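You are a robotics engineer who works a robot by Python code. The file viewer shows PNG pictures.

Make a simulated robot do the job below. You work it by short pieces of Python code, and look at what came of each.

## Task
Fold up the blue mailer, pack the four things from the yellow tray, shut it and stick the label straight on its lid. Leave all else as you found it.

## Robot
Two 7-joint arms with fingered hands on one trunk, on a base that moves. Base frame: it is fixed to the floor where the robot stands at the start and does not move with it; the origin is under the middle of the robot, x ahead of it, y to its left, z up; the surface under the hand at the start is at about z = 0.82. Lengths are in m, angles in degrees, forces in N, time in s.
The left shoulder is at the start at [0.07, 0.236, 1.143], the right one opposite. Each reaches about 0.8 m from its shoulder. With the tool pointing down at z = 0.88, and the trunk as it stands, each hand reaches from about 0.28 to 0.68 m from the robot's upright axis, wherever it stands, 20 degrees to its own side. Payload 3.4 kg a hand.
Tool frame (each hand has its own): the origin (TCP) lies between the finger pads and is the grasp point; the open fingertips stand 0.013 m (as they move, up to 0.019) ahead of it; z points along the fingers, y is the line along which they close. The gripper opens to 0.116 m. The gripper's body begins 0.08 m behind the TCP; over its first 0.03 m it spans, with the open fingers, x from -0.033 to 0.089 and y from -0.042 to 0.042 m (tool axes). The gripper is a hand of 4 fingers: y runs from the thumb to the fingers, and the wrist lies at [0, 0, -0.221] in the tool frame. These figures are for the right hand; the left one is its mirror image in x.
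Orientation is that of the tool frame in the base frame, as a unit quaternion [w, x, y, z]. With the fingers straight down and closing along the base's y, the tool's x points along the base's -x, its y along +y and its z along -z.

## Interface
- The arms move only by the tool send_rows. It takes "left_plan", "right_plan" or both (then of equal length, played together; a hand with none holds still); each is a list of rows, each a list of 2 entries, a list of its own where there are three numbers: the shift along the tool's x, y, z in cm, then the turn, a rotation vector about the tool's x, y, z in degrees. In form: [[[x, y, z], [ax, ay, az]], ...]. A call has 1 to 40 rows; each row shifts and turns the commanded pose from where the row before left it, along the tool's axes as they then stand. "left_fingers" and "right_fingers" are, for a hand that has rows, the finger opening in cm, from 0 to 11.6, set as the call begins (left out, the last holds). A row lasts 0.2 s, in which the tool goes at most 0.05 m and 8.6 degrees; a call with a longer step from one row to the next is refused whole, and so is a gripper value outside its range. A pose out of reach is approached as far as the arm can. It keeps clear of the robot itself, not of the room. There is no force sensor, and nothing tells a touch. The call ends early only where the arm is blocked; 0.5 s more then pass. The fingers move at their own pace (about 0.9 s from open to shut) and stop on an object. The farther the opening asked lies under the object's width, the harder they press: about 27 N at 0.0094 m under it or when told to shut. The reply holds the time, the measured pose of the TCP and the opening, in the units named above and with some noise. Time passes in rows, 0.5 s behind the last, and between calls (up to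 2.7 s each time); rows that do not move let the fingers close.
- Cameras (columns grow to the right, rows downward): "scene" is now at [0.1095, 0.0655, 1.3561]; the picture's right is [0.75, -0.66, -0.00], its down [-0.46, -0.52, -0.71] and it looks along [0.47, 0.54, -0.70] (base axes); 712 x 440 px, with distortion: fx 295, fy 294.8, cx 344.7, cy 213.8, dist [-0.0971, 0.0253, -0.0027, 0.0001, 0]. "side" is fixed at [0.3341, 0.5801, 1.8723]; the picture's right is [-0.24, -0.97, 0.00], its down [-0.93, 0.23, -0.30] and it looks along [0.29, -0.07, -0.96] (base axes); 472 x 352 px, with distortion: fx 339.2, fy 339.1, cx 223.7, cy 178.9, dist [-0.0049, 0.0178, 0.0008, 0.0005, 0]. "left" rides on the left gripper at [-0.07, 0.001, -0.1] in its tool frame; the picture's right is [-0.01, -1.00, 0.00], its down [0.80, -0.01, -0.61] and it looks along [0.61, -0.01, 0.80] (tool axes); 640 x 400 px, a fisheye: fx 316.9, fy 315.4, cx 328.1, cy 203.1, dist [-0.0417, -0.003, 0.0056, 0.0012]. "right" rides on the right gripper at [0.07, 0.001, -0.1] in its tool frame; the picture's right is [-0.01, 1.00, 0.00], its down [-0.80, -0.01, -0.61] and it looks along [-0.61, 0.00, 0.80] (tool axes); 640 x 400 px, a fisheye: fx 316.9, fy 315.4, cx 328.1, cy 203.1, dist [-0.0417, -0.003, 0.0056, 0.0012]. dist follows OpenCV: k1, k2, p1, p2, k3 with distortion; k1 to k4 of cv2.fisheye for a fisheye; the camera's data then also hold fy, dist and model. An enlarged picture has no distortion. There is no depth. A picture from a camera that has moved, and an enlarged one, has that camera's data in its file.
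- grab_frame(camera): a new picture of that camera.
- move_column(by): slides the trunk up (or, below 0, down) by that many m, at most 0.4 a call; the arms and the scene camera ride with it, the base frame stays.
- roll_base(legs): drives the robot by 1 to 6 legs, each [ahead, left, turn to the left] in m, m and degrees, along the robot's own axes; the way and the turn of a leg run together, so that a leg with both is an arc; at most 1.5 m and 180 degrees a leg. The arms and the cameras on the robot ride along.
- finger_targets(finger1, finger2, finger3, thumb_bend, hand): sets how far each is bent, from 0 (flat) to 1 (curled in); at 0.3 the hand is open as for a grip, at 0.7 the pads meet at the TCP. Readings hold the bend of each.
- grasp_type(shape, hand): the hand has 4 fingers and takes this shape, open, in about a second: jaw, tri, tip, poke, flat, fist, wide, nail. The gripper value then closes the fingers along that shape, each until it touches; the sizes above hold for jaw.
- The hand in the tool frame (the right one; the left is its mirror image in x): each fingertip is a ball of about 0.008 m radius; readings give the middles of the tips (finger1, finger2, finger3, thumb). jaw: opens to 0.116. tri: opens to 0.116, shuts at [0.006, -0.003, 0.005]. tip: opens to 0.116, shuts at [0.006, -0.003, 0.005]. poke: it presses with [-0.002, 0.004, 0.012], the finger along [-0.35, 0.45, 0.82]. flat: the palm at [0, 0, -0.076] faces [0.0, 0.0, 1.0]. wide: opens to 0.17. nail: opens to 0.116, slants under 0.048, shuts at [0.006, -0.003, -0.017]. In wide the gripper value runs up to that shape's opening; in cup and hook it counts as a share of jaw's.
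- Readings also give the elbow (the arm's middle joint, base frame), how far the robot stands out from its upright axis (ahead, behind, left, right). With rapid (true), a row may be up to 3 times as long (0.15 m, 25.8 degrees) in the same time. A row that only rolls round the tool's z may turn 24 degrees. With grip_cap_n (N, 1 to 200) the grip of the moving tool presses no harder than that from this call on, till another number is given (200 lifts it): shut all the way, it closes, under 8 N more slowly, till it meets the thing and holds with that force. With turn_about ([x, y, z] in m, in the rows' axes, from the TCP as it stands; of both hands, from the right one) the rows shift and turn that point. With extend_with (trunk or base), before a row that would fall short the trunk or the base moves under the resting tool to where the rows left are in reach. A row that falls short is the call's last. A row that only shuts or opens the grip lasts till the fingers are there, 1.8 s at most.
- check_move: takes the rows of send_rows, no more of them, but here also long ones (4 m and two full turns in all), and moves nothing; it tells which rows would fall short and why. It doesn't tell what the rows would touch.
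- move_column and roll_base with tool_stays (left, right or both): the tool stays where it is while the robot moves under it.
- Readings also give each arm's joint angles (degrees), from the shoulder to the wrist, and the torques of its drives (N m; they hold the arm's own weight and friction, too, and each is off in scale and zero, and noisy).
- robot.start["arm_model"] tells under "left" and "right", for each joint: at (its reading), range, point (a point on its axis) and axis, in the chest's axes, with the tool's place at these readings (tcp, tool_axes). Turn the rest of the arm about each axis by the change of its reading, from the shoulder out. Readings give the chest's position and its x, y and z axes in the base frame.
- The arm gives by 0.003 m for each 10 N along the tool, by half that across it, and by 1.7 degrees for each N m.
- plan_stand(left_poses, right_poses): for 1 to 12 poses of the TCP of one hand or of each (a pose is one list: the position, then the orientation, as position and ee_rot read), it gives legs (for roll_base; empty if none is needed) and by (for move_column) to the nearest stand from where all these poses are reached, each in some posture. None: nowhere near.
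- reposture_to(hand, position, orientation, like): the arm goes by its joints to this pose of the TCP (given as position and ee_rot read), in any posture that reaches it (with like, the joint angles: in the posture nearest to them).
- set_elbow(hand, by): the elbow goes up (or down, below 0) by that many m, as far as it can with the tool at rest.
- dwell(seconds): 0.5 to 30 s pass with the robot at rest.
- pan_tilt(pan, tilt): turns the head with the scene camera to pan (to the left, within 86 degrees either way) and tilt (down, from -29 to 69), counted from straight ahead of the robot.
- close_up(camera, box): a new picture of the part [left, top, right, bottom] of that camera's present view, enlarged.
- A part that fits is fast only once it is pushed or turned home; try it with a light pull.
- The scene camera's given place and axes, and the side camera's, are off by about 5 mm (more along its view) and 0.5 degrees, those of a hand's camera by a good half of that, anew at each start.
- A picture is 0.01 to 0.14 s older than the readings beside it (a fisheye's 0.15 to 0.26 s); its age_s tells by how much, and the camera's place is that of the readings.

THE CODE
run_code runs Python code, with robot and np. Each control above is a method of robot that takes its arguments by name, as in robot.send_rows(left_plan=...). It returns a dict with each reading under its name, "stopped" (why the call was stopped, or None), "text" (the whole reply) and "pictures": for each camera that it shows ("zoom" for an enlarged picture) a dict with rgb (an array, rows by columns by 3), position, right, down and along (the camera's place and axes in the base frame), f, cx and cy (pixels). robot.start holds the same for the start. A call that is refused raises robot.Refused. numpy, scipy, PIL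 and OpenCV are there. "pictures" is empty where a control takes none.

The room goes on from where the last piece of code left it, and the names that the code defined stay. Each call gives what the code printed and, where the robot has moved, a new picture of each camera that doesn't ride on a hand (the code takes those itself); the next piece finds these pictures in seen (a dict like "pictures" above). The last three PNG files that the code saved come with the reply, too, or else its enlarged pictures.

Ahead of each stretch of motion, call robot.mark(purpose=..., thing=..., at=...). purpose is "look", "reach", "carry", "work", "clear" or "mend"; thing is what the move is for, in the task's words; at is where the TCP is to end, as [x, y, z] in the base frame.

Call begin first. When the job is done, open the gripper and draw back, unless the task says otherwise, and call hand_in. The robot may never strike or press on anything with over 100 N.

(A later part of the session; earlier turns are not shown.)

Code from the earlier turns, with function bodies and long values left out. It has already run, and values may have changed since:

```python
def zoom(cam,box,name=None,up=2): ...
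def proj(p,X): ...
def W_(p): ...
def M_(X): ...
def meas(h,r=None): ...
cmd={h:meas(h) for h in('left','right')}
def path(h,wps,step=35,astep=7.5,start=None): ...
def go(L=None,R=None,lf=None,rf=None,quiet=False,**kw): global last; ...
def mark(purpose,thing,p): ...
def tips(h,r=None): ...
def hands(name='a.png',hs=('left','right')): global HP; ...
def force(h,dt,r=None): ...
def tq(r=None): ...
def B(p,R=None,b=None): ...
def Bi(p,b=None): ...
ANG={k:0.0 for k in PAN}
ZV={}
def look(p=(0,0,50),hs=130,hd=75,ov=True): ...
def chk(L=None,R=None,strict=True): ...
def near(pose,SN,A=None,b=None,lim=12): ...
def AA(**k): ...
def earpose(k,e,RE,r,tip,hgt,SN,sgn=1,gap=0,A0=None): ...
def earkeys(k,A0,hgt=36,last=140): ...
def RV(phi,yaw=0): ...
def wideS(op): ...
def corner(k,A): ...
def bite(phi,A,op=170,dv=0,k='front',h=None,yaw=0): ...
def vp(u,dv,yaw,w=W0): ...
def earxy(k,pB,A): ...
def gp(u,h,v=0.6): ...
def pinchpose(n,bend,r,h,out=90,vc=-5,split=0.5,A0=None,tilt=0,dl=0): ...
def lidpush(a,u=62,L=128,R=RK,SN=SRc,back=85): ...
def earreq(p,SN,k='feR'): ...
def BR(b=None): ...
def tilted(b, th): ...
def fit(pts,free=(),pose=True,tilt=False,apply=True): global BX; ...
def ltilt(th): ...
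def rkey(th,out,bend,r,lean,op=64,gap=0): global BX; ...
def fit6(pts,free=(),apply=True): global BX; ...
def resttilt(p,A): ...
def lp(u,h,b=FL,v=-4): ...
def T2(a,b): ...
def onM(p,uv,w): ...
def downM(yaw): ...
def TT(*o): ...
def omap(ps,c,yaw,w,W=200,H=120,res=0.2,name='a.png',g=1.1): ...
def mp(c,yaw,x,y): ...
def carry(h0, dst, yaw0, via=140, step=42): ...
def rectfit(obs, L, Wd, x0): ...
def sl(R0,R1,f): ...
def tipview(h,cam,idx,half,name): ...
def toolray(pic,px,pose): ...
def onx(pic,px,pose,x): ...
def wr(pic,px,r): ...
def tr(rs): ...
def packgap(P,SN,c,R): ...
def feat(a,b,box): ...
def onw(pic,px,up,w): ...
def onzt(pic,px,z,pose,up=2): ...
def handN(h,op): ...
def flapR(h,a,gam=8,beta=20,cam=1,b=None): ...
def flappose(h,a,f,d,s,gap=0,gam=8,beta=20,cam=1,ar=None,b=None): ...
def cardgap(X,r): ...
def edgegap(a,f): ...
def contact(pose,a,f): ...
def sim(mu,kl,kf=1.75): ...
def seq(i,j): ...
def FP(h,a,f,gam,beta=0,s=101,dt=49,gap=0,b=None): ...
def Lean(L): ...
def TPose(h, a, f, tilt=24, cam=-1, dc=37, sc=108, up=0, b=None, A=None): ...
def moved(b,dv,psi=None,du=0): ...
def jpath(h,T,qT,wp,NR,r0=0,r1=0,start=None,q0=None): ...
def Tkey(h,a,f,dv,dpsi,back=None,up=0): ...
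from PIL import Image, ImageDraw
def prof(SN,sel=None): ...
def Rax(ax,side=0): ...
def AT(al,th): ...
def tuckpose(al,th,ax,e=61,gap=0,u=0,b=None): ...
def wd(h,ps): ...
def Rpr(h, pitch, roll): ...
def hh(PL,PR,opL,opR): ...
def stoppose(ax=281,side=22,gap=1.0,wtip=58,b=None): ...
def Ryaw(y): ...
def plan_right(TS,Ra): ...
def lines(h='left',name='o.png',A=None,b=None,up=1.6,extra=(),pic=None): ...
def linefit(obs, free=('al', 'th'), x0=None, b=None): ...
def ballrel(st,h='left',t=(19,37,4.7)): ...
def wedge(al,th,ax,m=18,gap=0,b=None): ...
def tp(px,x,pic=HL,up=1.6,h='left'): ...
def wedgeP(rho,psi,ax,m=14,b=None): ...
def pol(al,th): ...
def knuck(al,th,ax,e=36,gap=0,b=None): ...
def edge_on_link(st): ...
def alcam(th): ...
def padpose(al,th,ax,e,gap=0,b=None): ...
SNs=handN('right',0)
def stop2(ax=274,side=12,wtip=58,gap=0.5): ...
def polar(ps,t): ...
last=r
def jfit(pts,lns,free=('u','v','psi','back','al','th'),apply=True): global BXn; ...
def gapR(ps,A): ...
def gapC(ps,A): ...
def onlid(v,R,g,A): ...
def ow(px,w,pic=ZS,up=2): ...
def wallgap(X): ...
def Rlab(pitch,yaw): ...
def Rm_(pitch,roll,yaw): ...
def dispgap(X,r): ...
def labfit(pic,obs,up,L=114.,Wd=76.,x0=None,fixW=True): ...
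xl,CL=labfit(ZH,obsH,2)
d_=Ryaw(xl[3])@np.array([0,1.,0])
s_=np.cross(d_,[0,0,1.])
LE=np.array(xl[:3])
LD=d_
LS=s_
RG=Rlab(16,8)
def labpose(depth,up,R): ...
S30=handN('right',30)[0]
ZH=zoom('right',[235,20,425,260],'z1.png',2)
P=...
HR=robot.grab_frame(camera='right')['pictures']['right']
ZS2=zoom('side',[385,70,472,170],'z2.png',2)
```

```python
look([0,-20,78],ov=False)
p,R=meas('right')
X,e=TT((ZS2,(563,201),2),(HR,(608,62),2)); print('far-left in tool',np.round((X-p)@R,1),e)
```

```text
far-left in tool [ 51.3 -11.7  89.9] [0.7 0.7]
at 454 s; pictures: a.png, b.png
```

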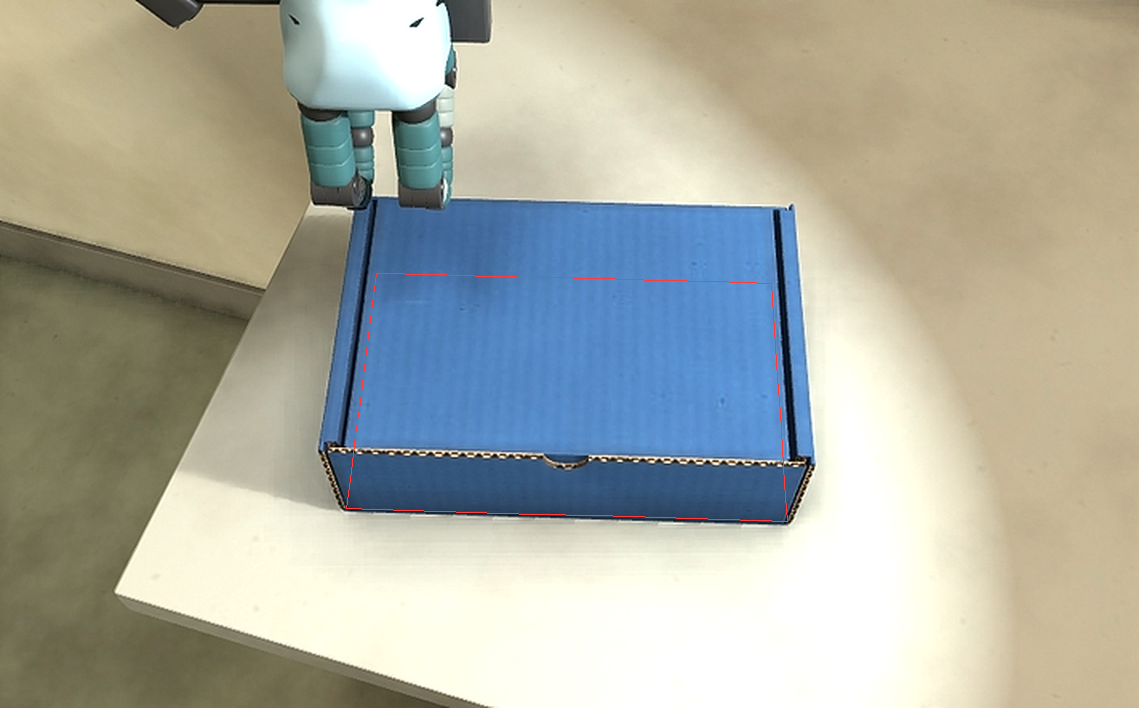

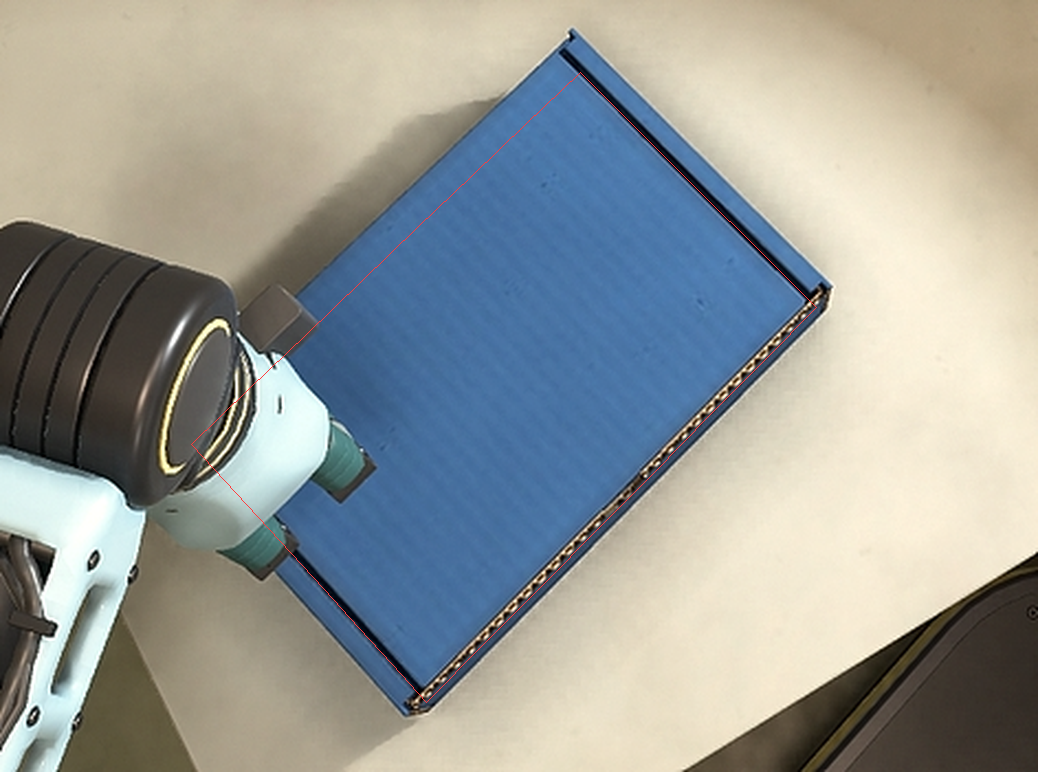

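```python
sc,sd=ZV['scene'],ZV['side']
ANG.update(back=90.5,lid=90.5,tuck=90)
pts=[(sc,1.6,'outR',(193,77),0,(793,205)),(sc,1.6,'outL',(-193,-77),0,(319,450)),(sc,1.6,'outR',(193,-77),0,(816,465)),(sc,1.6,'lid',(106.7,151.2),0,(774,209)),(sc,1.6,'lid',(-106.7,151.2),0,(378,198)),(sc,1.6,'outL',(-118,-77),0,(343,509)),(sc,1.6,'outR',(118,-77),0,(793,523)),(sc,1.6,'lid',(106.7,300),0,(789,458)),(sc,1.6,'lid',(-106.7,300),0,(345,446)),
(sd,2.2,'outL',(-193,-77),0,(406,715)),(sd,2.2,'outR',(193,-77),0,(831,287)),(sd,2.2,'outR',(193,77),0,(572,29)),(sd,2.2,'lid',(106.7,151.2),0,(559,52))]
st=jfit(pts,[],free=('u','v','psi','back','al'))
SK=8.3
def Rplace(pitch,yaw=0):
    # label frame: long axis pitched down, width level along the box's u
    pr_=np.radians(pitch); dl=np.array([0,np.cos(pr_),-np.sin(pr_)]); nl=np.array([0,np.sin(pr_),np.cos(pr_)]); xl_=np.cross(nl,dl)
    Rl=np.c_[xl_,nl,dl]
    k=np.radians(SK); T=np.c_[[np.cos(k),0,-np.sin(k)],[0,1,0],[np.sin(k),0,np.cos(k)]]  # label axes in the tool
    return Ryaw(yaw)@Rl@T.T
def place(u,v,w,pitch,yaw=0):
    R=Rplace(pitch,yaw); return B(np.array([u,v,w])-R@np.array([0,0,4.3]),R)
HOV=place(20,-28,143,24)
print(np.round(HOV[1],2),round(wd('right',HOV)))
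k=np.radians(SK)
LAB=np.array([[x*np.cos(k)+z*np.sin(k),-12*(max(z,0)/99)**2,4.3-x*np.sin(k)+z*np.cos(k)] for x in(-38,0,38) for z in(-14,20,60,99)])
wp=[(np.array([610,-235,212.]),Rm_(34,-90,-26),46),(np.array([440,-90,195.]),Rm_(32,-90,-20),46),(np.array([260,15,178.]),Rm_(29,-90,-14),46),(np.array([100,35,172.]),Rm_(27,-91,-11),44),(HOV[0]+np.array([45,14,14]),sl(Rm_(27,-91,-11),HOV[1],0.8),36),(HOV[0],HOV[1],18)]
PC=path('right',wp,astep=8)
print(len(PC),[round(wd('right',x)) for x in PC])
print('card',[round(min(cardgap(X,0) for X in x[0]+LAB@x[1].T)) for x in PC[::2]],'low',[round((x[0]+LAB@x[1].T)[:,2].min()) for x in PC])
print('left hand',hh([cmd['left']]*len(PC),PC,0,0)[-6:])
chk(R=PC,strict=False)
```

```text
{'u': -96.6, 'v': 21.6, 'psi': -2.2, 'back': 91.6, 'al': 0.2, 'th': 90.0, 'w': 0.0} res mm [ 0.8  1.7  0.9  0.1 -0.3  0.  -1.3  0.7  1.4  1.1  0.3  1.4 -1.1  1.3
  0.1  0.2  0.9 -0.4 -1.6 -0.9 -1.2 -1.5 -0.1 -0.1 -1.8  0.5]
[[-0.98  0.02  0.18]
 [ 0.17  0.41  0.9 ]
 [-0.06  0.91 -0.4 ]] 348
24 [457, 434, 413, 383, 355, 330, 308, 291, 274, 261, 254, 252, 255, 250, 250, 256, 267, 274, 284, 299, 317, 327, 337, 348]
card [111, 98, 89, 81, 79, 83, 97, 167, 243, 305, 367, 394] low [145, 143, 142, 139, 136, 133, 131, 128, 125, 123, 120, 118, 115, 114, 114, 113, 112, 110, 108, 106, 104, 100, 96, 92]
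left hand [99, 78, 67, 66, 61, 49]
24 rows: every row is in reach
at 454 s; pictures: scene, side
```

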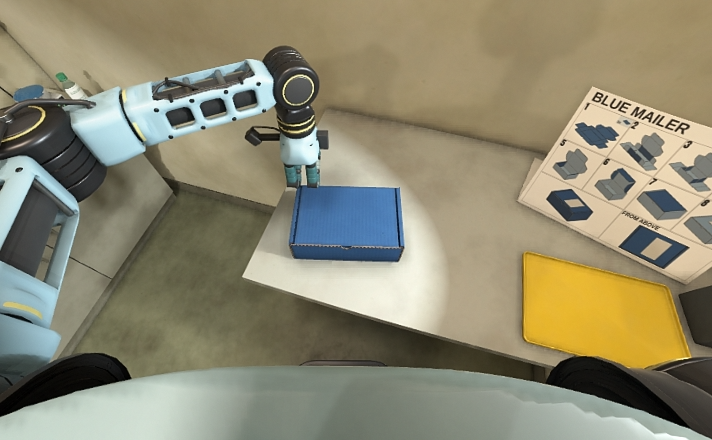

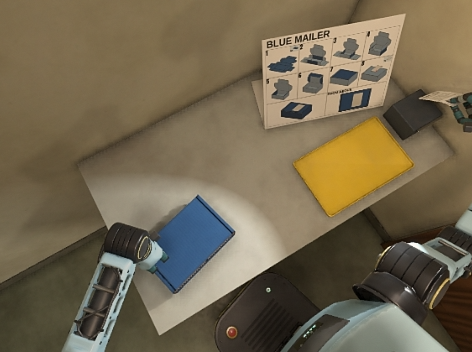

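```python
HOV=place(20,-28,151,24)
wp=wp[:3]+[(np.array([100,35,176.]),Rm_(27,-91,-11),44),(HOV[0]+np.array([45,14,12]),sl(Rm_(27,-91,-11),HOV[1],0.8),34),(HOV[0],HOV[1],14)]
PC=path('right',wp,astep=8); chk(R=PC)
mark("carry","label",place(20,-38,99,30)[0])
go(R=PC+[PC[-1]]*2)
print(M_(np.array(last['right_elbow'])))
look([20,0,100],hs=100,hd=60,ov=False)
HR=robot.grab_frame(camera='right')['pictures']['right']; HL=robot.grab_frame(camera='left')['pictures']['left']
im=Image.new('RGB',(1024,1280)); im.paste(Image.fromarray(HL['rgb']).resize((1024,640),Image.LANCZOS),(0,0)); im.paste(Image.fromarray(HR['rgb']).resize((1024,640),Image.LANCZOS),(0,640)); im.save('h.png')
```

```text
26 rows: every row is in reach
  >> right joints allow a turn about the tool's z of: [10.0, -330.0]
left at [-182.1   45.5  164.3] err [-0.9 -0.1 -0.7] ang 0.1 open 0.0 q [85.4, 26.2, -90.9, 89.6, 87.4, -87.7, -118.1] tq [13.51, -1.0, 6.92, 0.21, -0.12, 0.01, -0.07]
right at [-79.6 -13.2 154.5] err [-1.2 -2.1  1.8] ang 0.7 open 0.0 q [-17.9, -4.9, -48.7, 119.8, -68.6, -65.8, 49.1] tq [0.7, -5.4, -2.05, 4.24, -0.25, 0.59, 0.05]
[  79.834  -433.9235  161.4   ]
at 461 s; pictures: scene, side, a.png, b.png, h.png
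```

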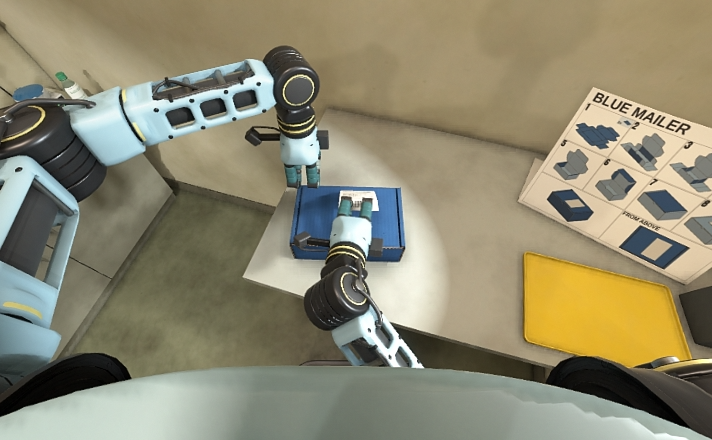

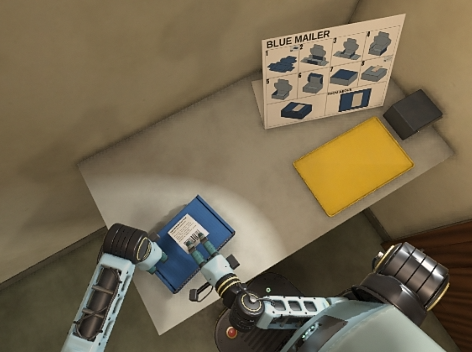

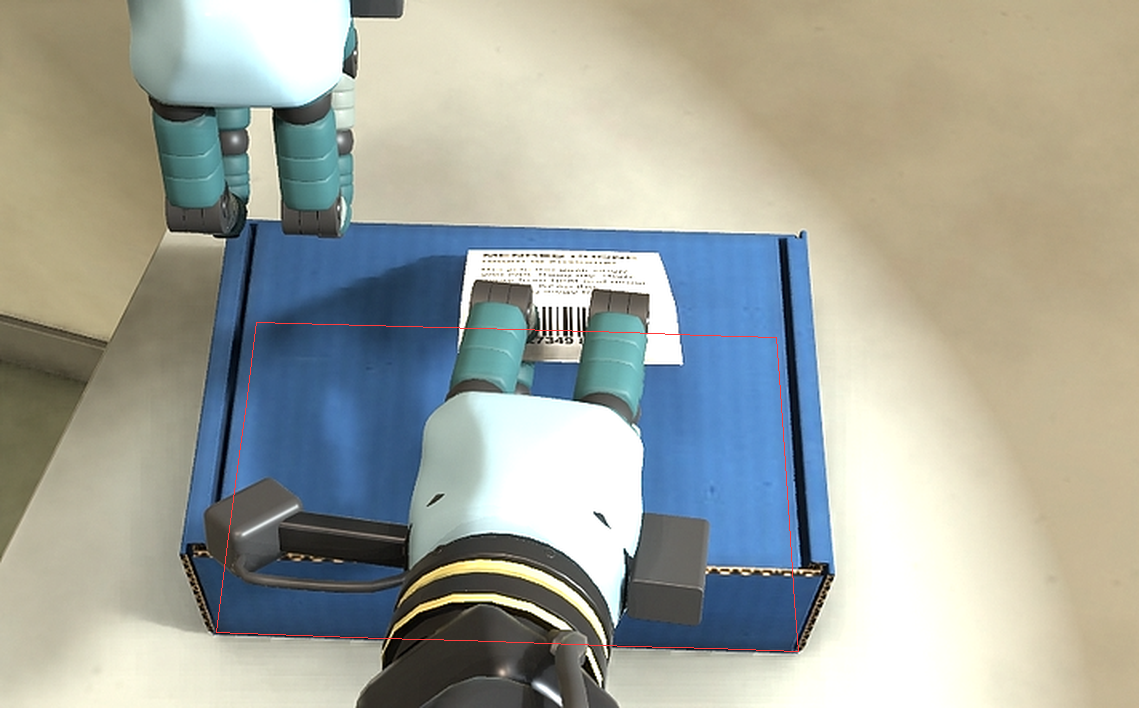

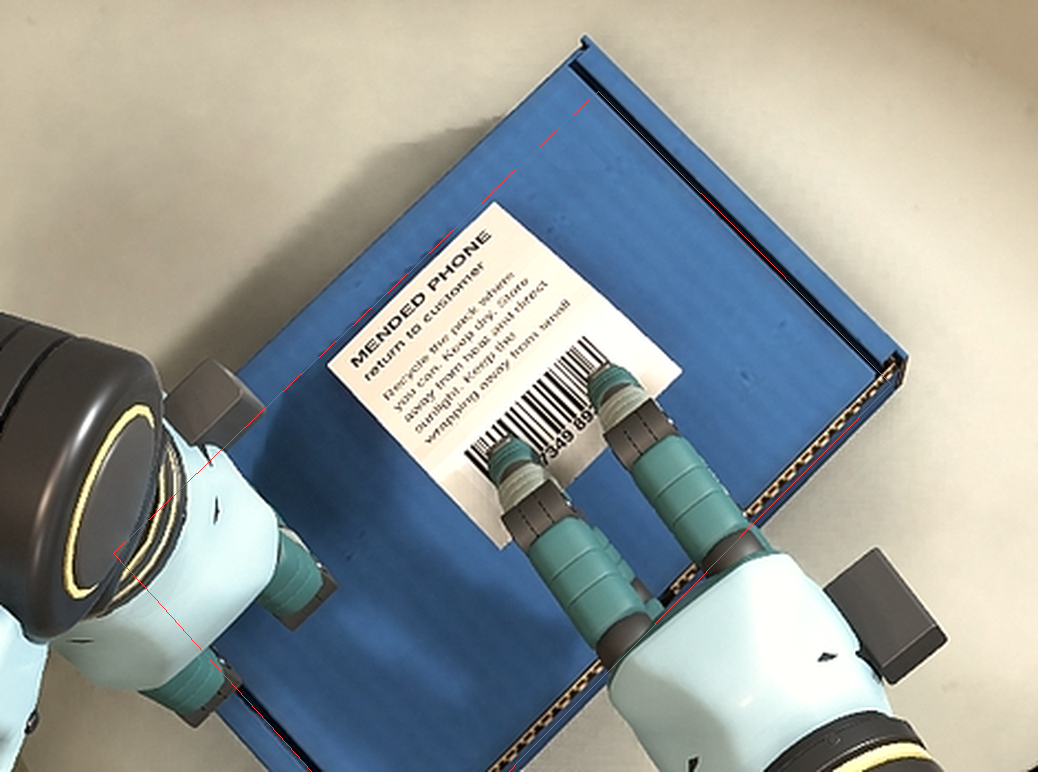

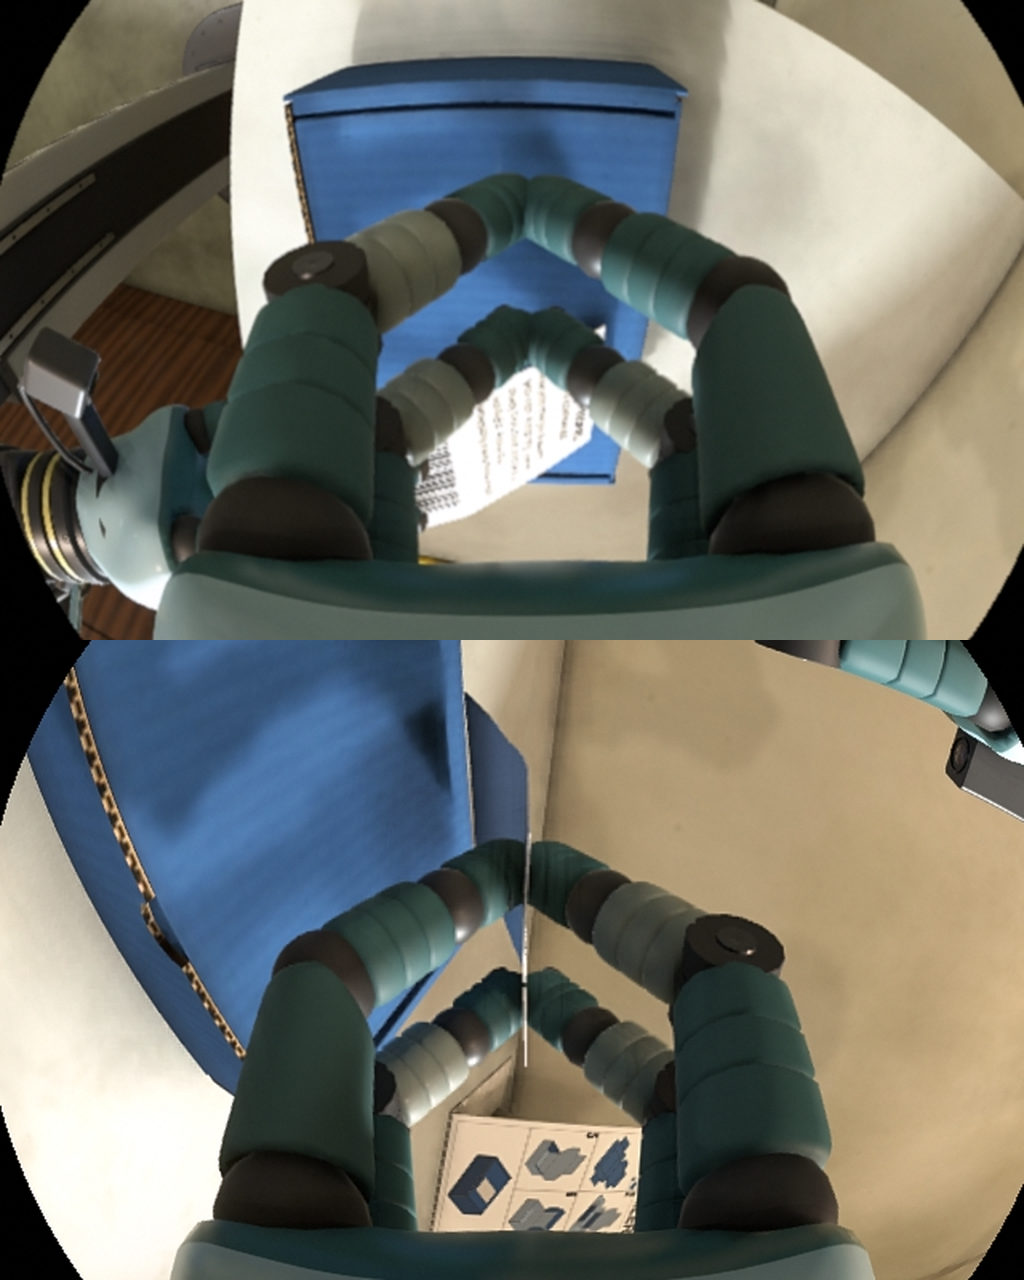

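```python
sc,sd=ZV['scene'],ZV['side']
for nm,obs in (('FL all',[(sc,(468,250),1.6),(sd,(327,365),2.2),(HR,(467,52),1.6),(HL,(605,325),1.6)]),('FL',[(sc,(468,250),1.6),(sd,(327,365),2.2)]),('FR',[(sc,(659,252),1.6),(sd,(494,202),2.2)]),('NR',[(sc,(683,365),1.6),(sd,(682,370),2.2)]),('NR all',[(sc,(683,365),1.6),(sd,(682,370),2.2),(HR,(526,426),1.6)]),('NL',[(sc,(457,353),1.6),(sd,(499,549),2.2)]),
  ('lid BR',[(sc,(779,238),1.6),(sd,(569,65),2.2)]),('wall FR',[(sc,(834,571),1.6),(sd,(908,356),2.2)])):
    X,e=TT(*obs); print(nm,np.round(Bi(X),1),e)
p,R=meas('right'); print('pinch',np.round(Bi(p+R@np.array([0,0,4.3])),1))
```

```text
FL all [-19.3  54.   90.8] [0.8 1.4 3.2 2.9]
FL [-19.4  51.7  94.7] [0.4 0.4]
FR [56.2 52.3 96. ] [0.2 0.2]
NR [ 57.3 -39.5 157.2] [0.3 0.3]
NR all [ 57.6 -40.7 158.5] [0.7 1.  1.5]
NL [-18.7 -39.7 160.9] [0.3 0.3]
lid BR [107.5  72.3  80.8] [0.5 0.5]
wall FR [118.2 -79.4  84.4] [0.6 0.6]
pinch [ 18.9 -30.2 152.8]
at 461 s; pictures: none, as the robot has not moved
```

```python
bR=BR()@np.array([-1.2,-2.1,1.8])
def plc(v,w,pitch): 
    ps=place(20.5,v,w,pitch,-0.5); return (ps[0]-bR,ps[1])
PD=[plc(-26.5,146,24),plc(-25.5,138,24),plc(-30,129,24),plc(-35,120,25),plc(-38.5,110,27.5),plc(-41,100.5,30)]
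A0=AA()
print([near((x[0]+bR,x[1]),SNs,A0,lim=12) for x in PD[-3:]])
RLf=B([0,0,0],Rax(266))[1]
PLf=[cmd['left']]*2+path('left',[(B([-30,42,150]),RLf,25),(B([20,42,122]),RLf,22)])
n=max(len(PLf),len(PD))+1
PD2=(PD+[PD[-1]]*9)[:n]; PLf2=(PLf+[PLf[-1]]*9)[:n]
print(n,hh(PLf2,PD2,0,0),hh([B([20,42,92],Rax(266))],[PD[-1]],0,0)); chk(L=PLf2,R=PD2)
mark("carry","label",PD[-1][0])
go(L=PLf2,R=PD2)
look([20,0,85],hs=100,hd=60,ov=False)
HR=robot.grab_frame(camera='right')['pictures']['right']; HL=robot.grab_frame(camera='left')['pictures']['left']
im=Image.new('RGB',(1024,1280)); im.paste(Image.fromarray(HL['rgb']).resize((1024,640),Image.LANCZOS),(0,0)); im.paste(Image.fromarray(HR['rgb']).resize((1024,640),Image.LANCZOS),(0,640)); im.save('h.png')
```

```text
[{}, {'front': (7.4, 'th.6'), 'lid': (6.0, 'th.7'), 'tuck': (7.0, 'th.7')}, {'front': (0.9, 'th.8'), 'lid': (-0.9, 'th.9'), 'tuck': (0.1, 'th.8')}]
9 [49, 49, 40, 39, 43, 43, 40, 36, 36] [26]
9 rows: every row is in reach
  >> left joints allow a turn about the tool's z of: [50.0, -290.0]
  >> right joints allow a turn about the tool's z of: [10.0, -330.0]
left at [-76.1  64.1 121.8] err [-1.1  1.4 -0.2] ang 0.3 open 0.0 q [80.4, 1.4, -91.3, 61.0, 85.6, -86.0, -122.2] tq [13.94, -1.43, 5.66, 1.02, -0.14, 0.04, -0.07]
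right at [-78.2 -23.2 101.4] err [-1.  -1.4  0.6] ang 0.4 open 0.0 q [-19.6, -4.9, -46.6, 114.8, -66.5, -65.5, 51.9] tq [1.21, -5.98, -1.79, 4.27, -0.3, 0.43, 0.03]
at 463 s; pictures: scene, side, a.png, b.png, h.png
```

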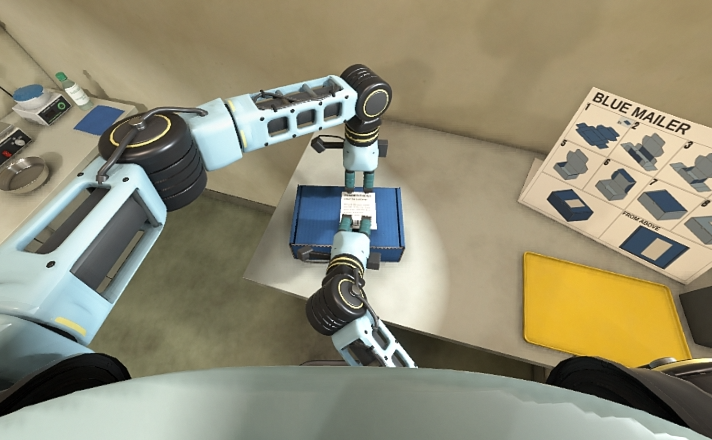

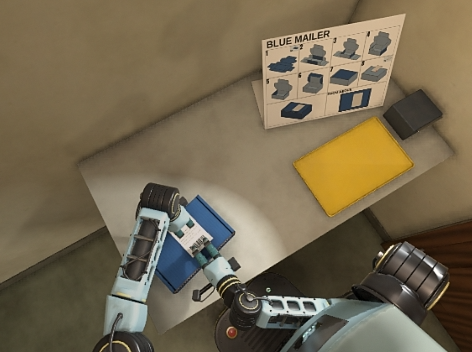

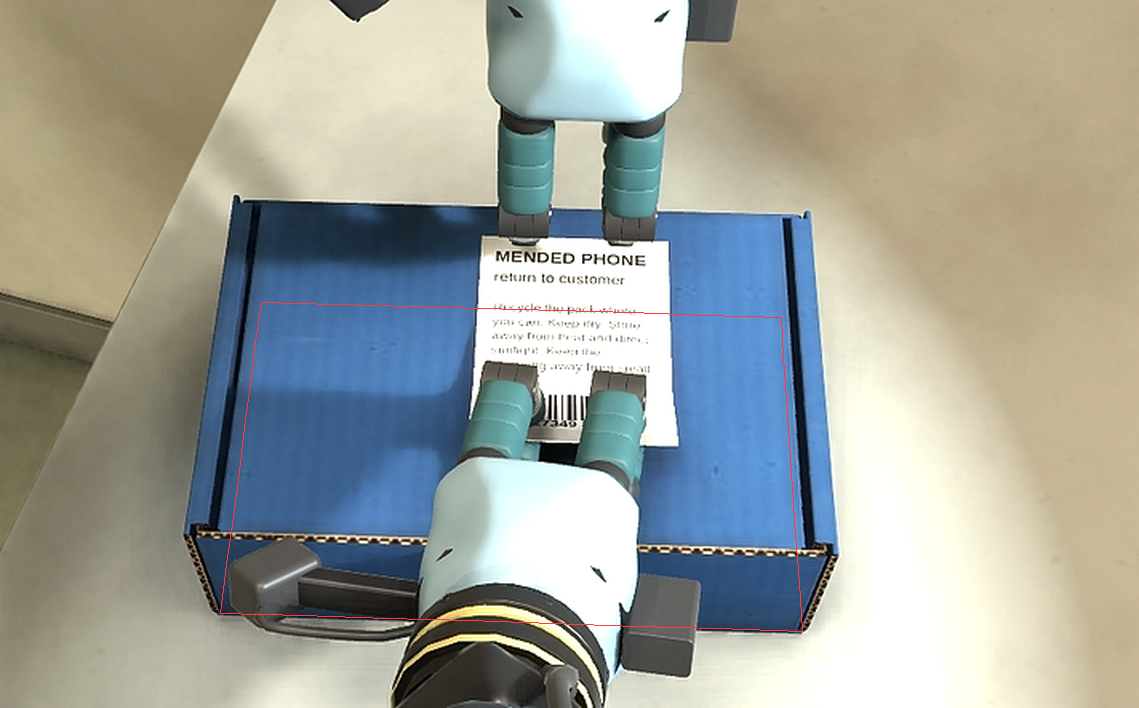

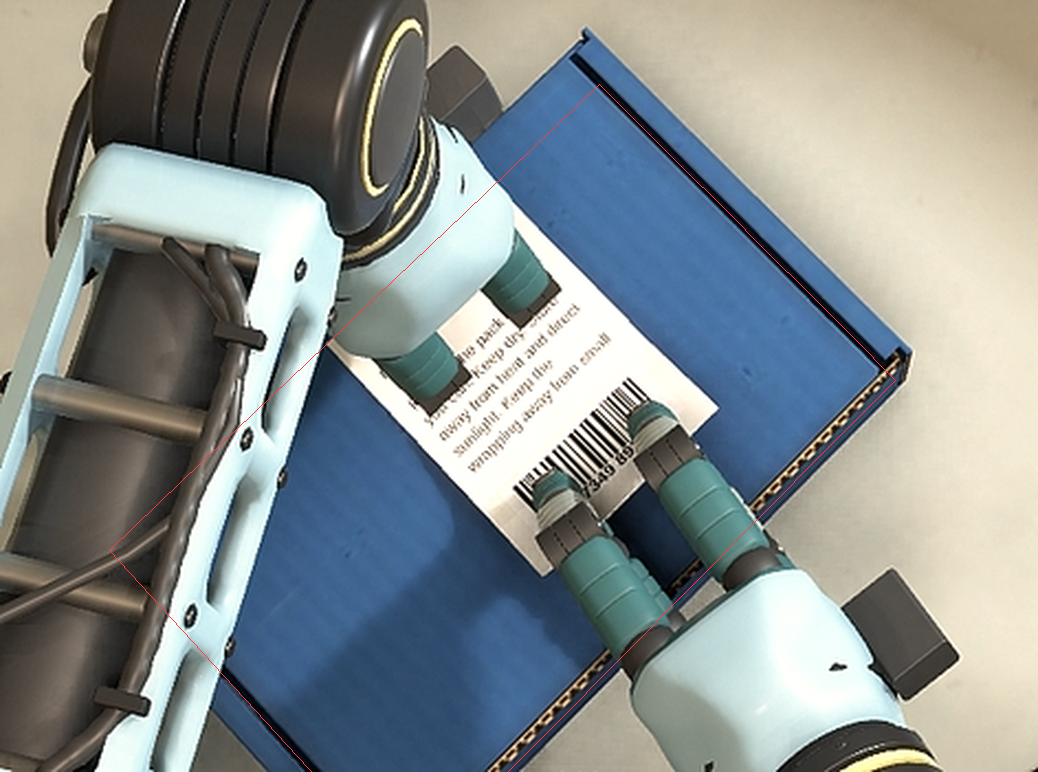

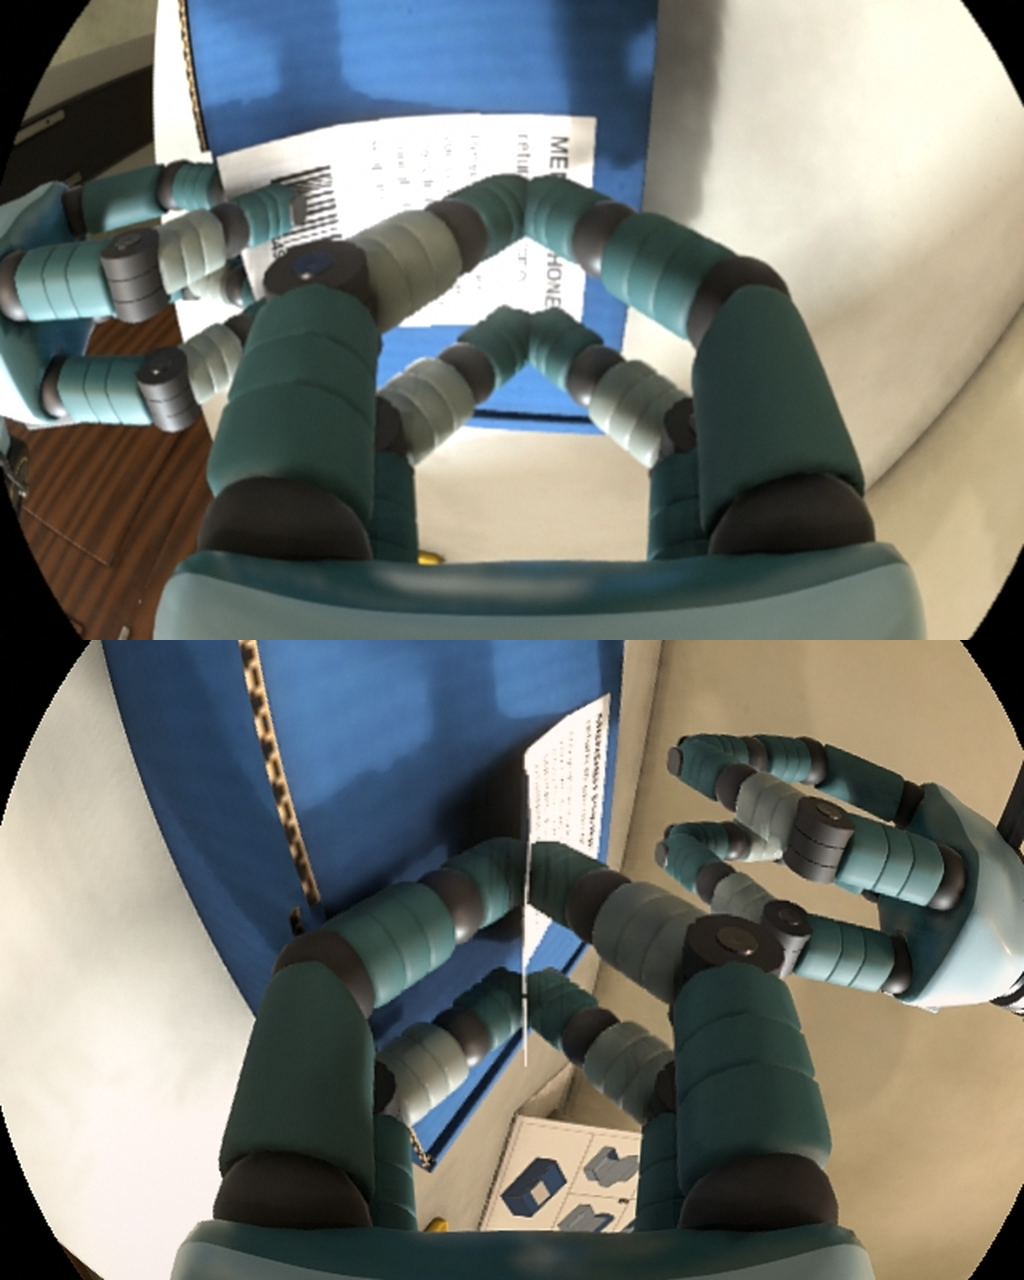

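```python
print(cmd)
print(meas('left'), meas('right'))
look([20,0,78])
```

```text
{'left': (array([-74.9999,  62.7645, 122.    ]), array([[ 0.9993, -0.0377, -0.0026],
       [-0.0378, -0.9969, -0.0697],
       [-0.    ,  0.0698, -0.9976]])), 'right': (array([-77.1507, -21.794 , 100.8275]), array([[-0.9826,  0.0233,  0.1841],
       [ 0.1709,  0.4995,  0.8493],
       [-0.0722,  0.866 , -0.4948]]))}
(array([-76.0711,  64.1435, 121.8   ]), array([[ 0.9991, -0.0434, -0.0028],
       [-0.0434, -0.9967, -0.0689],
       [ 0.0002,  0.0689, -0.9976]])) (array([-78.1952, -23.1651, 101.4   ]), array([[-0.983 ,  0.025 ,  0.1817],
       [ 0.1702,  0.4935,  0.8529],
       [-0.0683,  0.8694, -0.4894]]))
at 463 s; pictures: a.png, b.png
```

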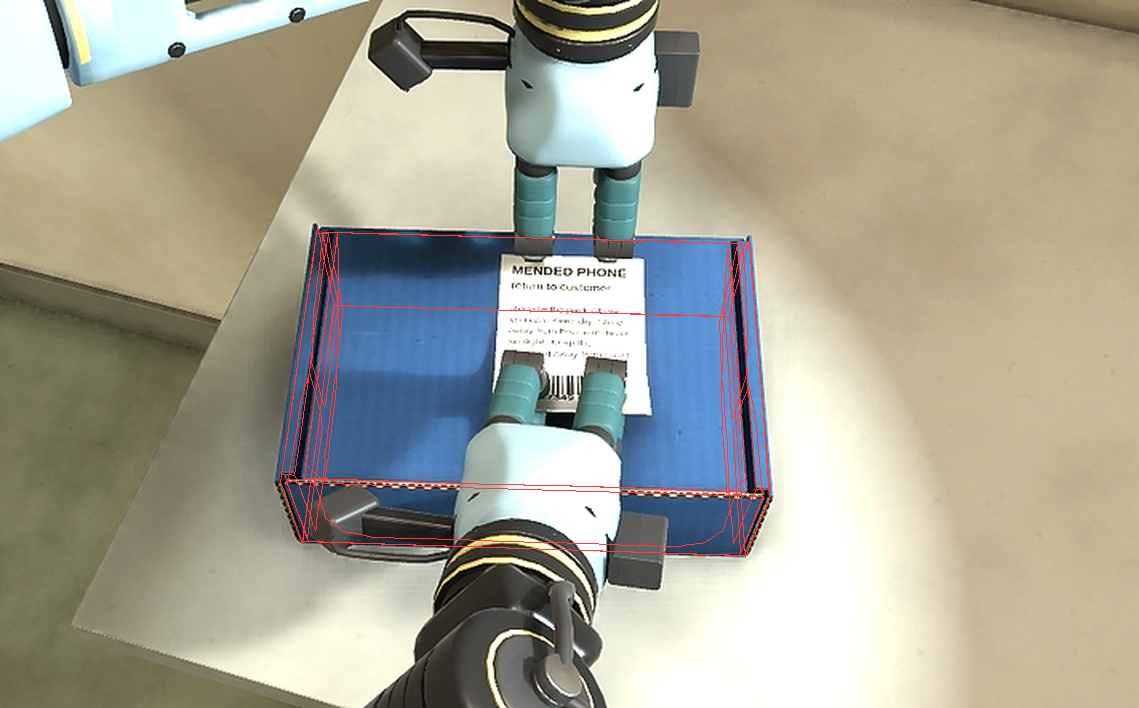

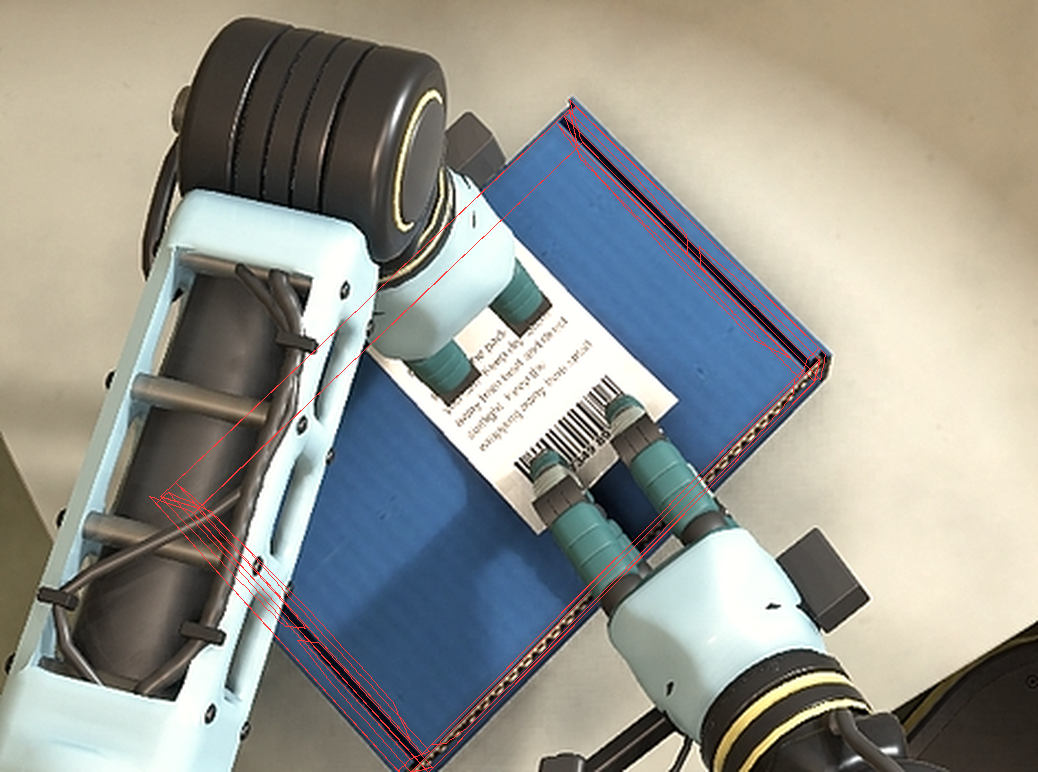

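```python
t0=tq()
tgt=B([20,42,92.5],Rax(266))
mid=B([20,42,100],Rax(266))
L=path('left',[(mid[0],mid[1],12),(tgt[0],tgt[1],4)])
L+= [L[-1]]
chk(L,None)
mark('work','label',tgt[0])
go(L,None)
t1=tq()
print('F left',force('left',t1['left']-t0['left']),'F right',force('right',t1['right']-t0['right']))
print(Bi(meas('left')[0]), Bi(meas('right')[0]))
look([20,0,78],hs=80,hd=50,ov=False)
hands('c.png')
```

```text
5 rows: every row is in reach
  >> left joints allow a turn about the tool's z of: [40.0, -300.0]
left at [-74.9  64.2  93.2] err [0.1 1.4 0.7] ang 0.2 open 0.0 q [77.5, 0.2, -92.4, 58.2, 83.8, -83.4, -123.3] tq [12.97, -2.3, 5.03, 0.53, -0.15, 0.15, -0.09]
right at [-78.3 -23.3 101.6] err [-1.2 -1.5  0.8] ang 0.5 open 0.0 q [-19.6, -4.9, -46.5, 114.8, -66.4, -65.4, 51.9] tq [1.27, -5.87, -2.63, 4.12, -0.27, 0.42, 0.02]
F left [-0.5 -0.2  2.6] F right [ 0.6  1.9 -0.8]
[20.095 43.424 93.2  ] [ 19.9524 -44.1604 101.6   ]
at 464 s; pictures: scene, side, a.png, b.png, c.png
```

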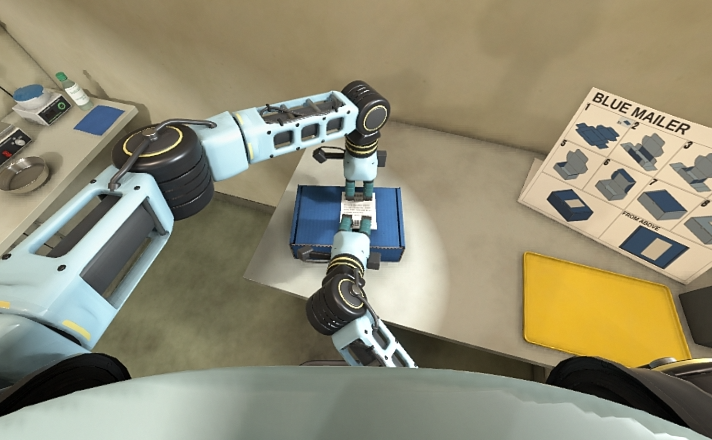

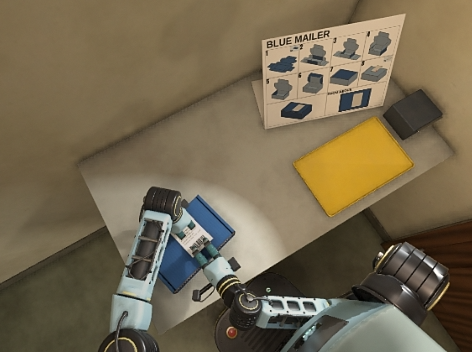

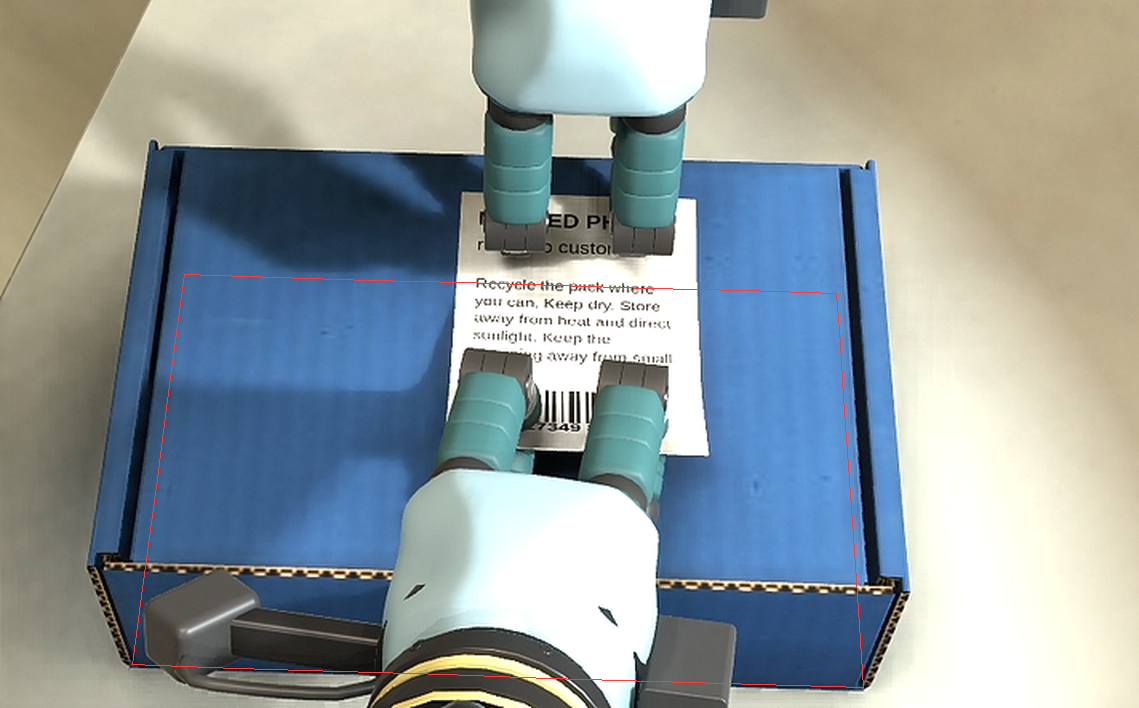

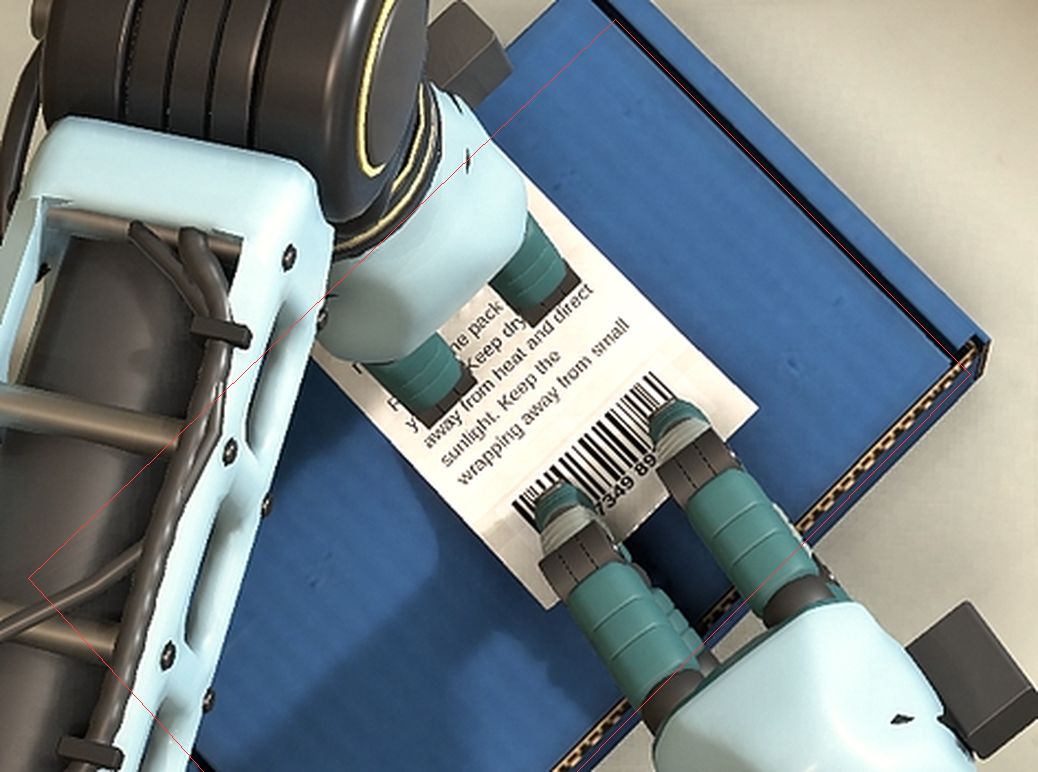

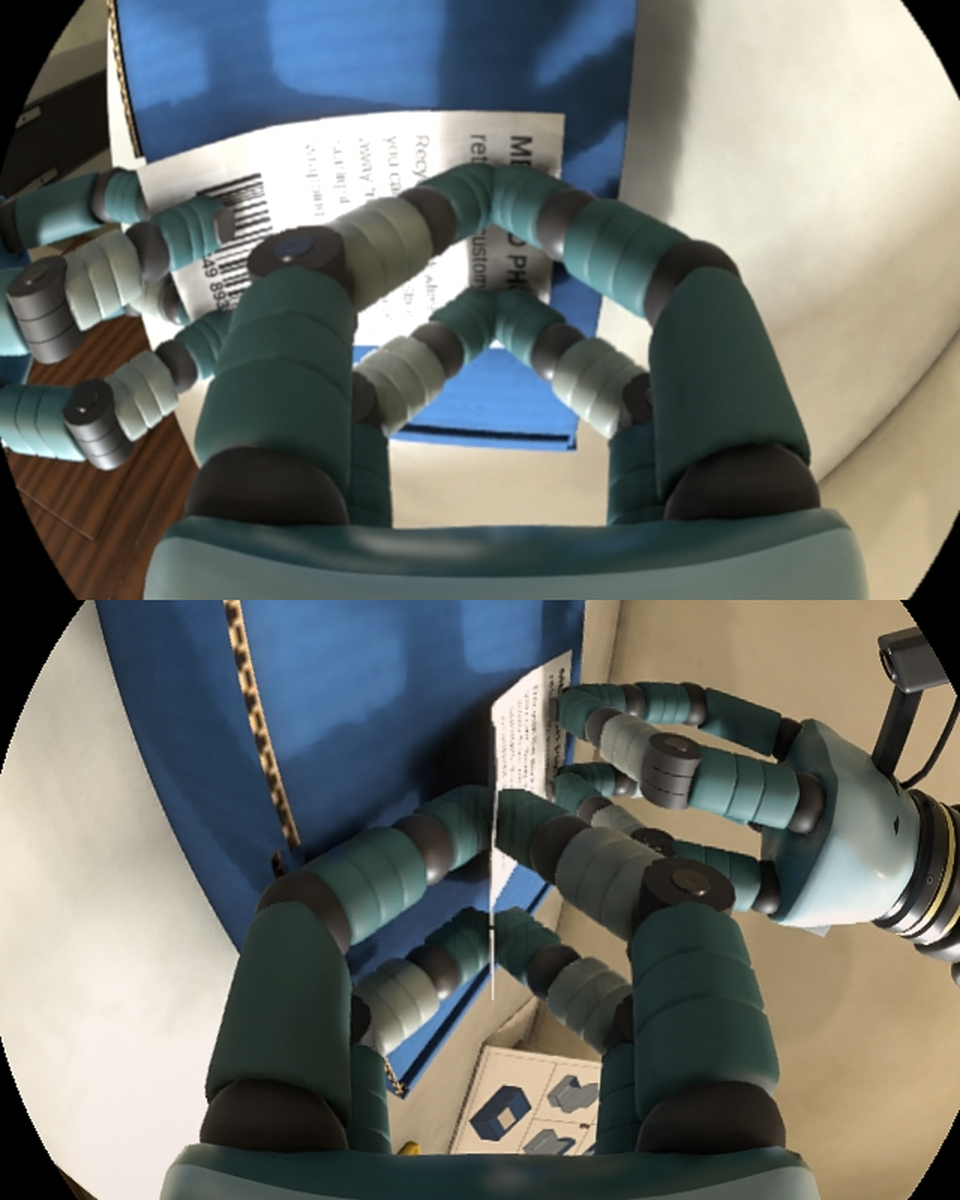

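```python
p0,R0=cmd['right']
a=(p0+R0@np.array([0,6,0]),R0)
b=(p0+R0@np.array([0,8,-4]),R0)
c=plc(-56,113,35); d=plc(-72,121,40); e=plc(-86,130,45)
Rr=[a,b]+path('right',[(c[0],c[1],18),(d[0],d[1],25),(e[0],e[1],25)],start=b)
tl=B([20,42,90.5],Rax(266))
Ll=[tl]*len(Rr)
for p,R in Rr: print(np.round(Bi(p),1), np.round(p-221*R[:,2]), wd('right',(p,R)))
print(hh(Ll,Rr,0,18))
chk(Ll,Rr,strict=False)
S=handN('right',18)[0]
for p,R in Rr:
    X=np.array([Bi(x) for x in p+S[:,:3]@R.T])
    # distance to box solid
    q=np.maximum(np.abs(X-np.array([0,0,39]))-np.array([125,78,39]),0)
    print(round((np.linalg.norm(q,axis=1)-S[:,3]).min(),1),end=' ')
```

```text
[ 21.1 -39.6 106. ] [-118. -206.  215.] 359.4719286360954
[ 20.5 -42.  109.7] [-118. -209.  219.] 356.7383951009415
[ 21.  -57.4 113.6] [-118. -214.  239.] 343.09459144049265
[ 21.1 -73.2 121.9] [-118. -218.  263.] 329.35573151820324
[ 21.1 -86.9 131.2] [-118. -219.  286.] 318.30462815748365
[12, 12, 27, 41, 55]
5 rows: every row is in reach
-2.7 1.4 7.2 15.2 25.9
at 464 s; pictures: scene, side
```

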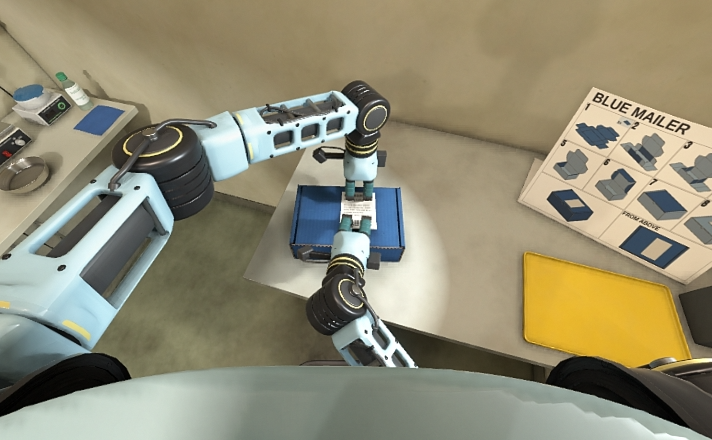

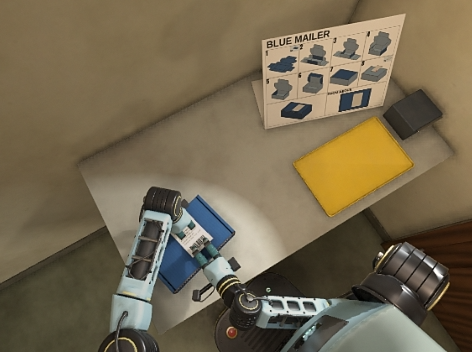

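```python
mark('clear','label',Rr[-1][0])
go(Ll,Rr,rf=18)
t1=tq()
print('F left',force('left',t1['left']-t0['left']))
print(Bi(meas('left')[0]), Bi(meas('right')[0]))
look([20,0,78],hs=80,hd=50,ov=False)
hands('c.png')
```

```text
>> left joints allow a turn about the tool's z of: [40.0, -300.0]
  >> right joints allow a turn about the tool's z of: [0.0, -240.0]
left at [-74.6  64.4  92.1] err [0.4 1.6 1.6] ang 0.3 open 0.0 q [77.4, 0.1, -92.5, 58.2, 83.7, -83.3, -123.3] tq [12.04, -1.54, 4.44, 0.49, -0.23, 0.04, -0.11]
right at [-80.6 -67.8 132.7] err [-1.7 -1.7  1.5] ang 0.4 open 15.3 q [-16.8, -7.1, -52.3, 125.7, -55.6, -88.3, 37.0] tq [1.3, -6.58, -2.39, 3.44, -0.21, 0.51, 0.02]
F left [ 0.2 -0.1  4.5]
[20.335  43.6299 92.1   ] [ 19.3755 -88.6989 132.7   ]
at 467 s; pictures: scene, side, a.png, b.png, c.png
```

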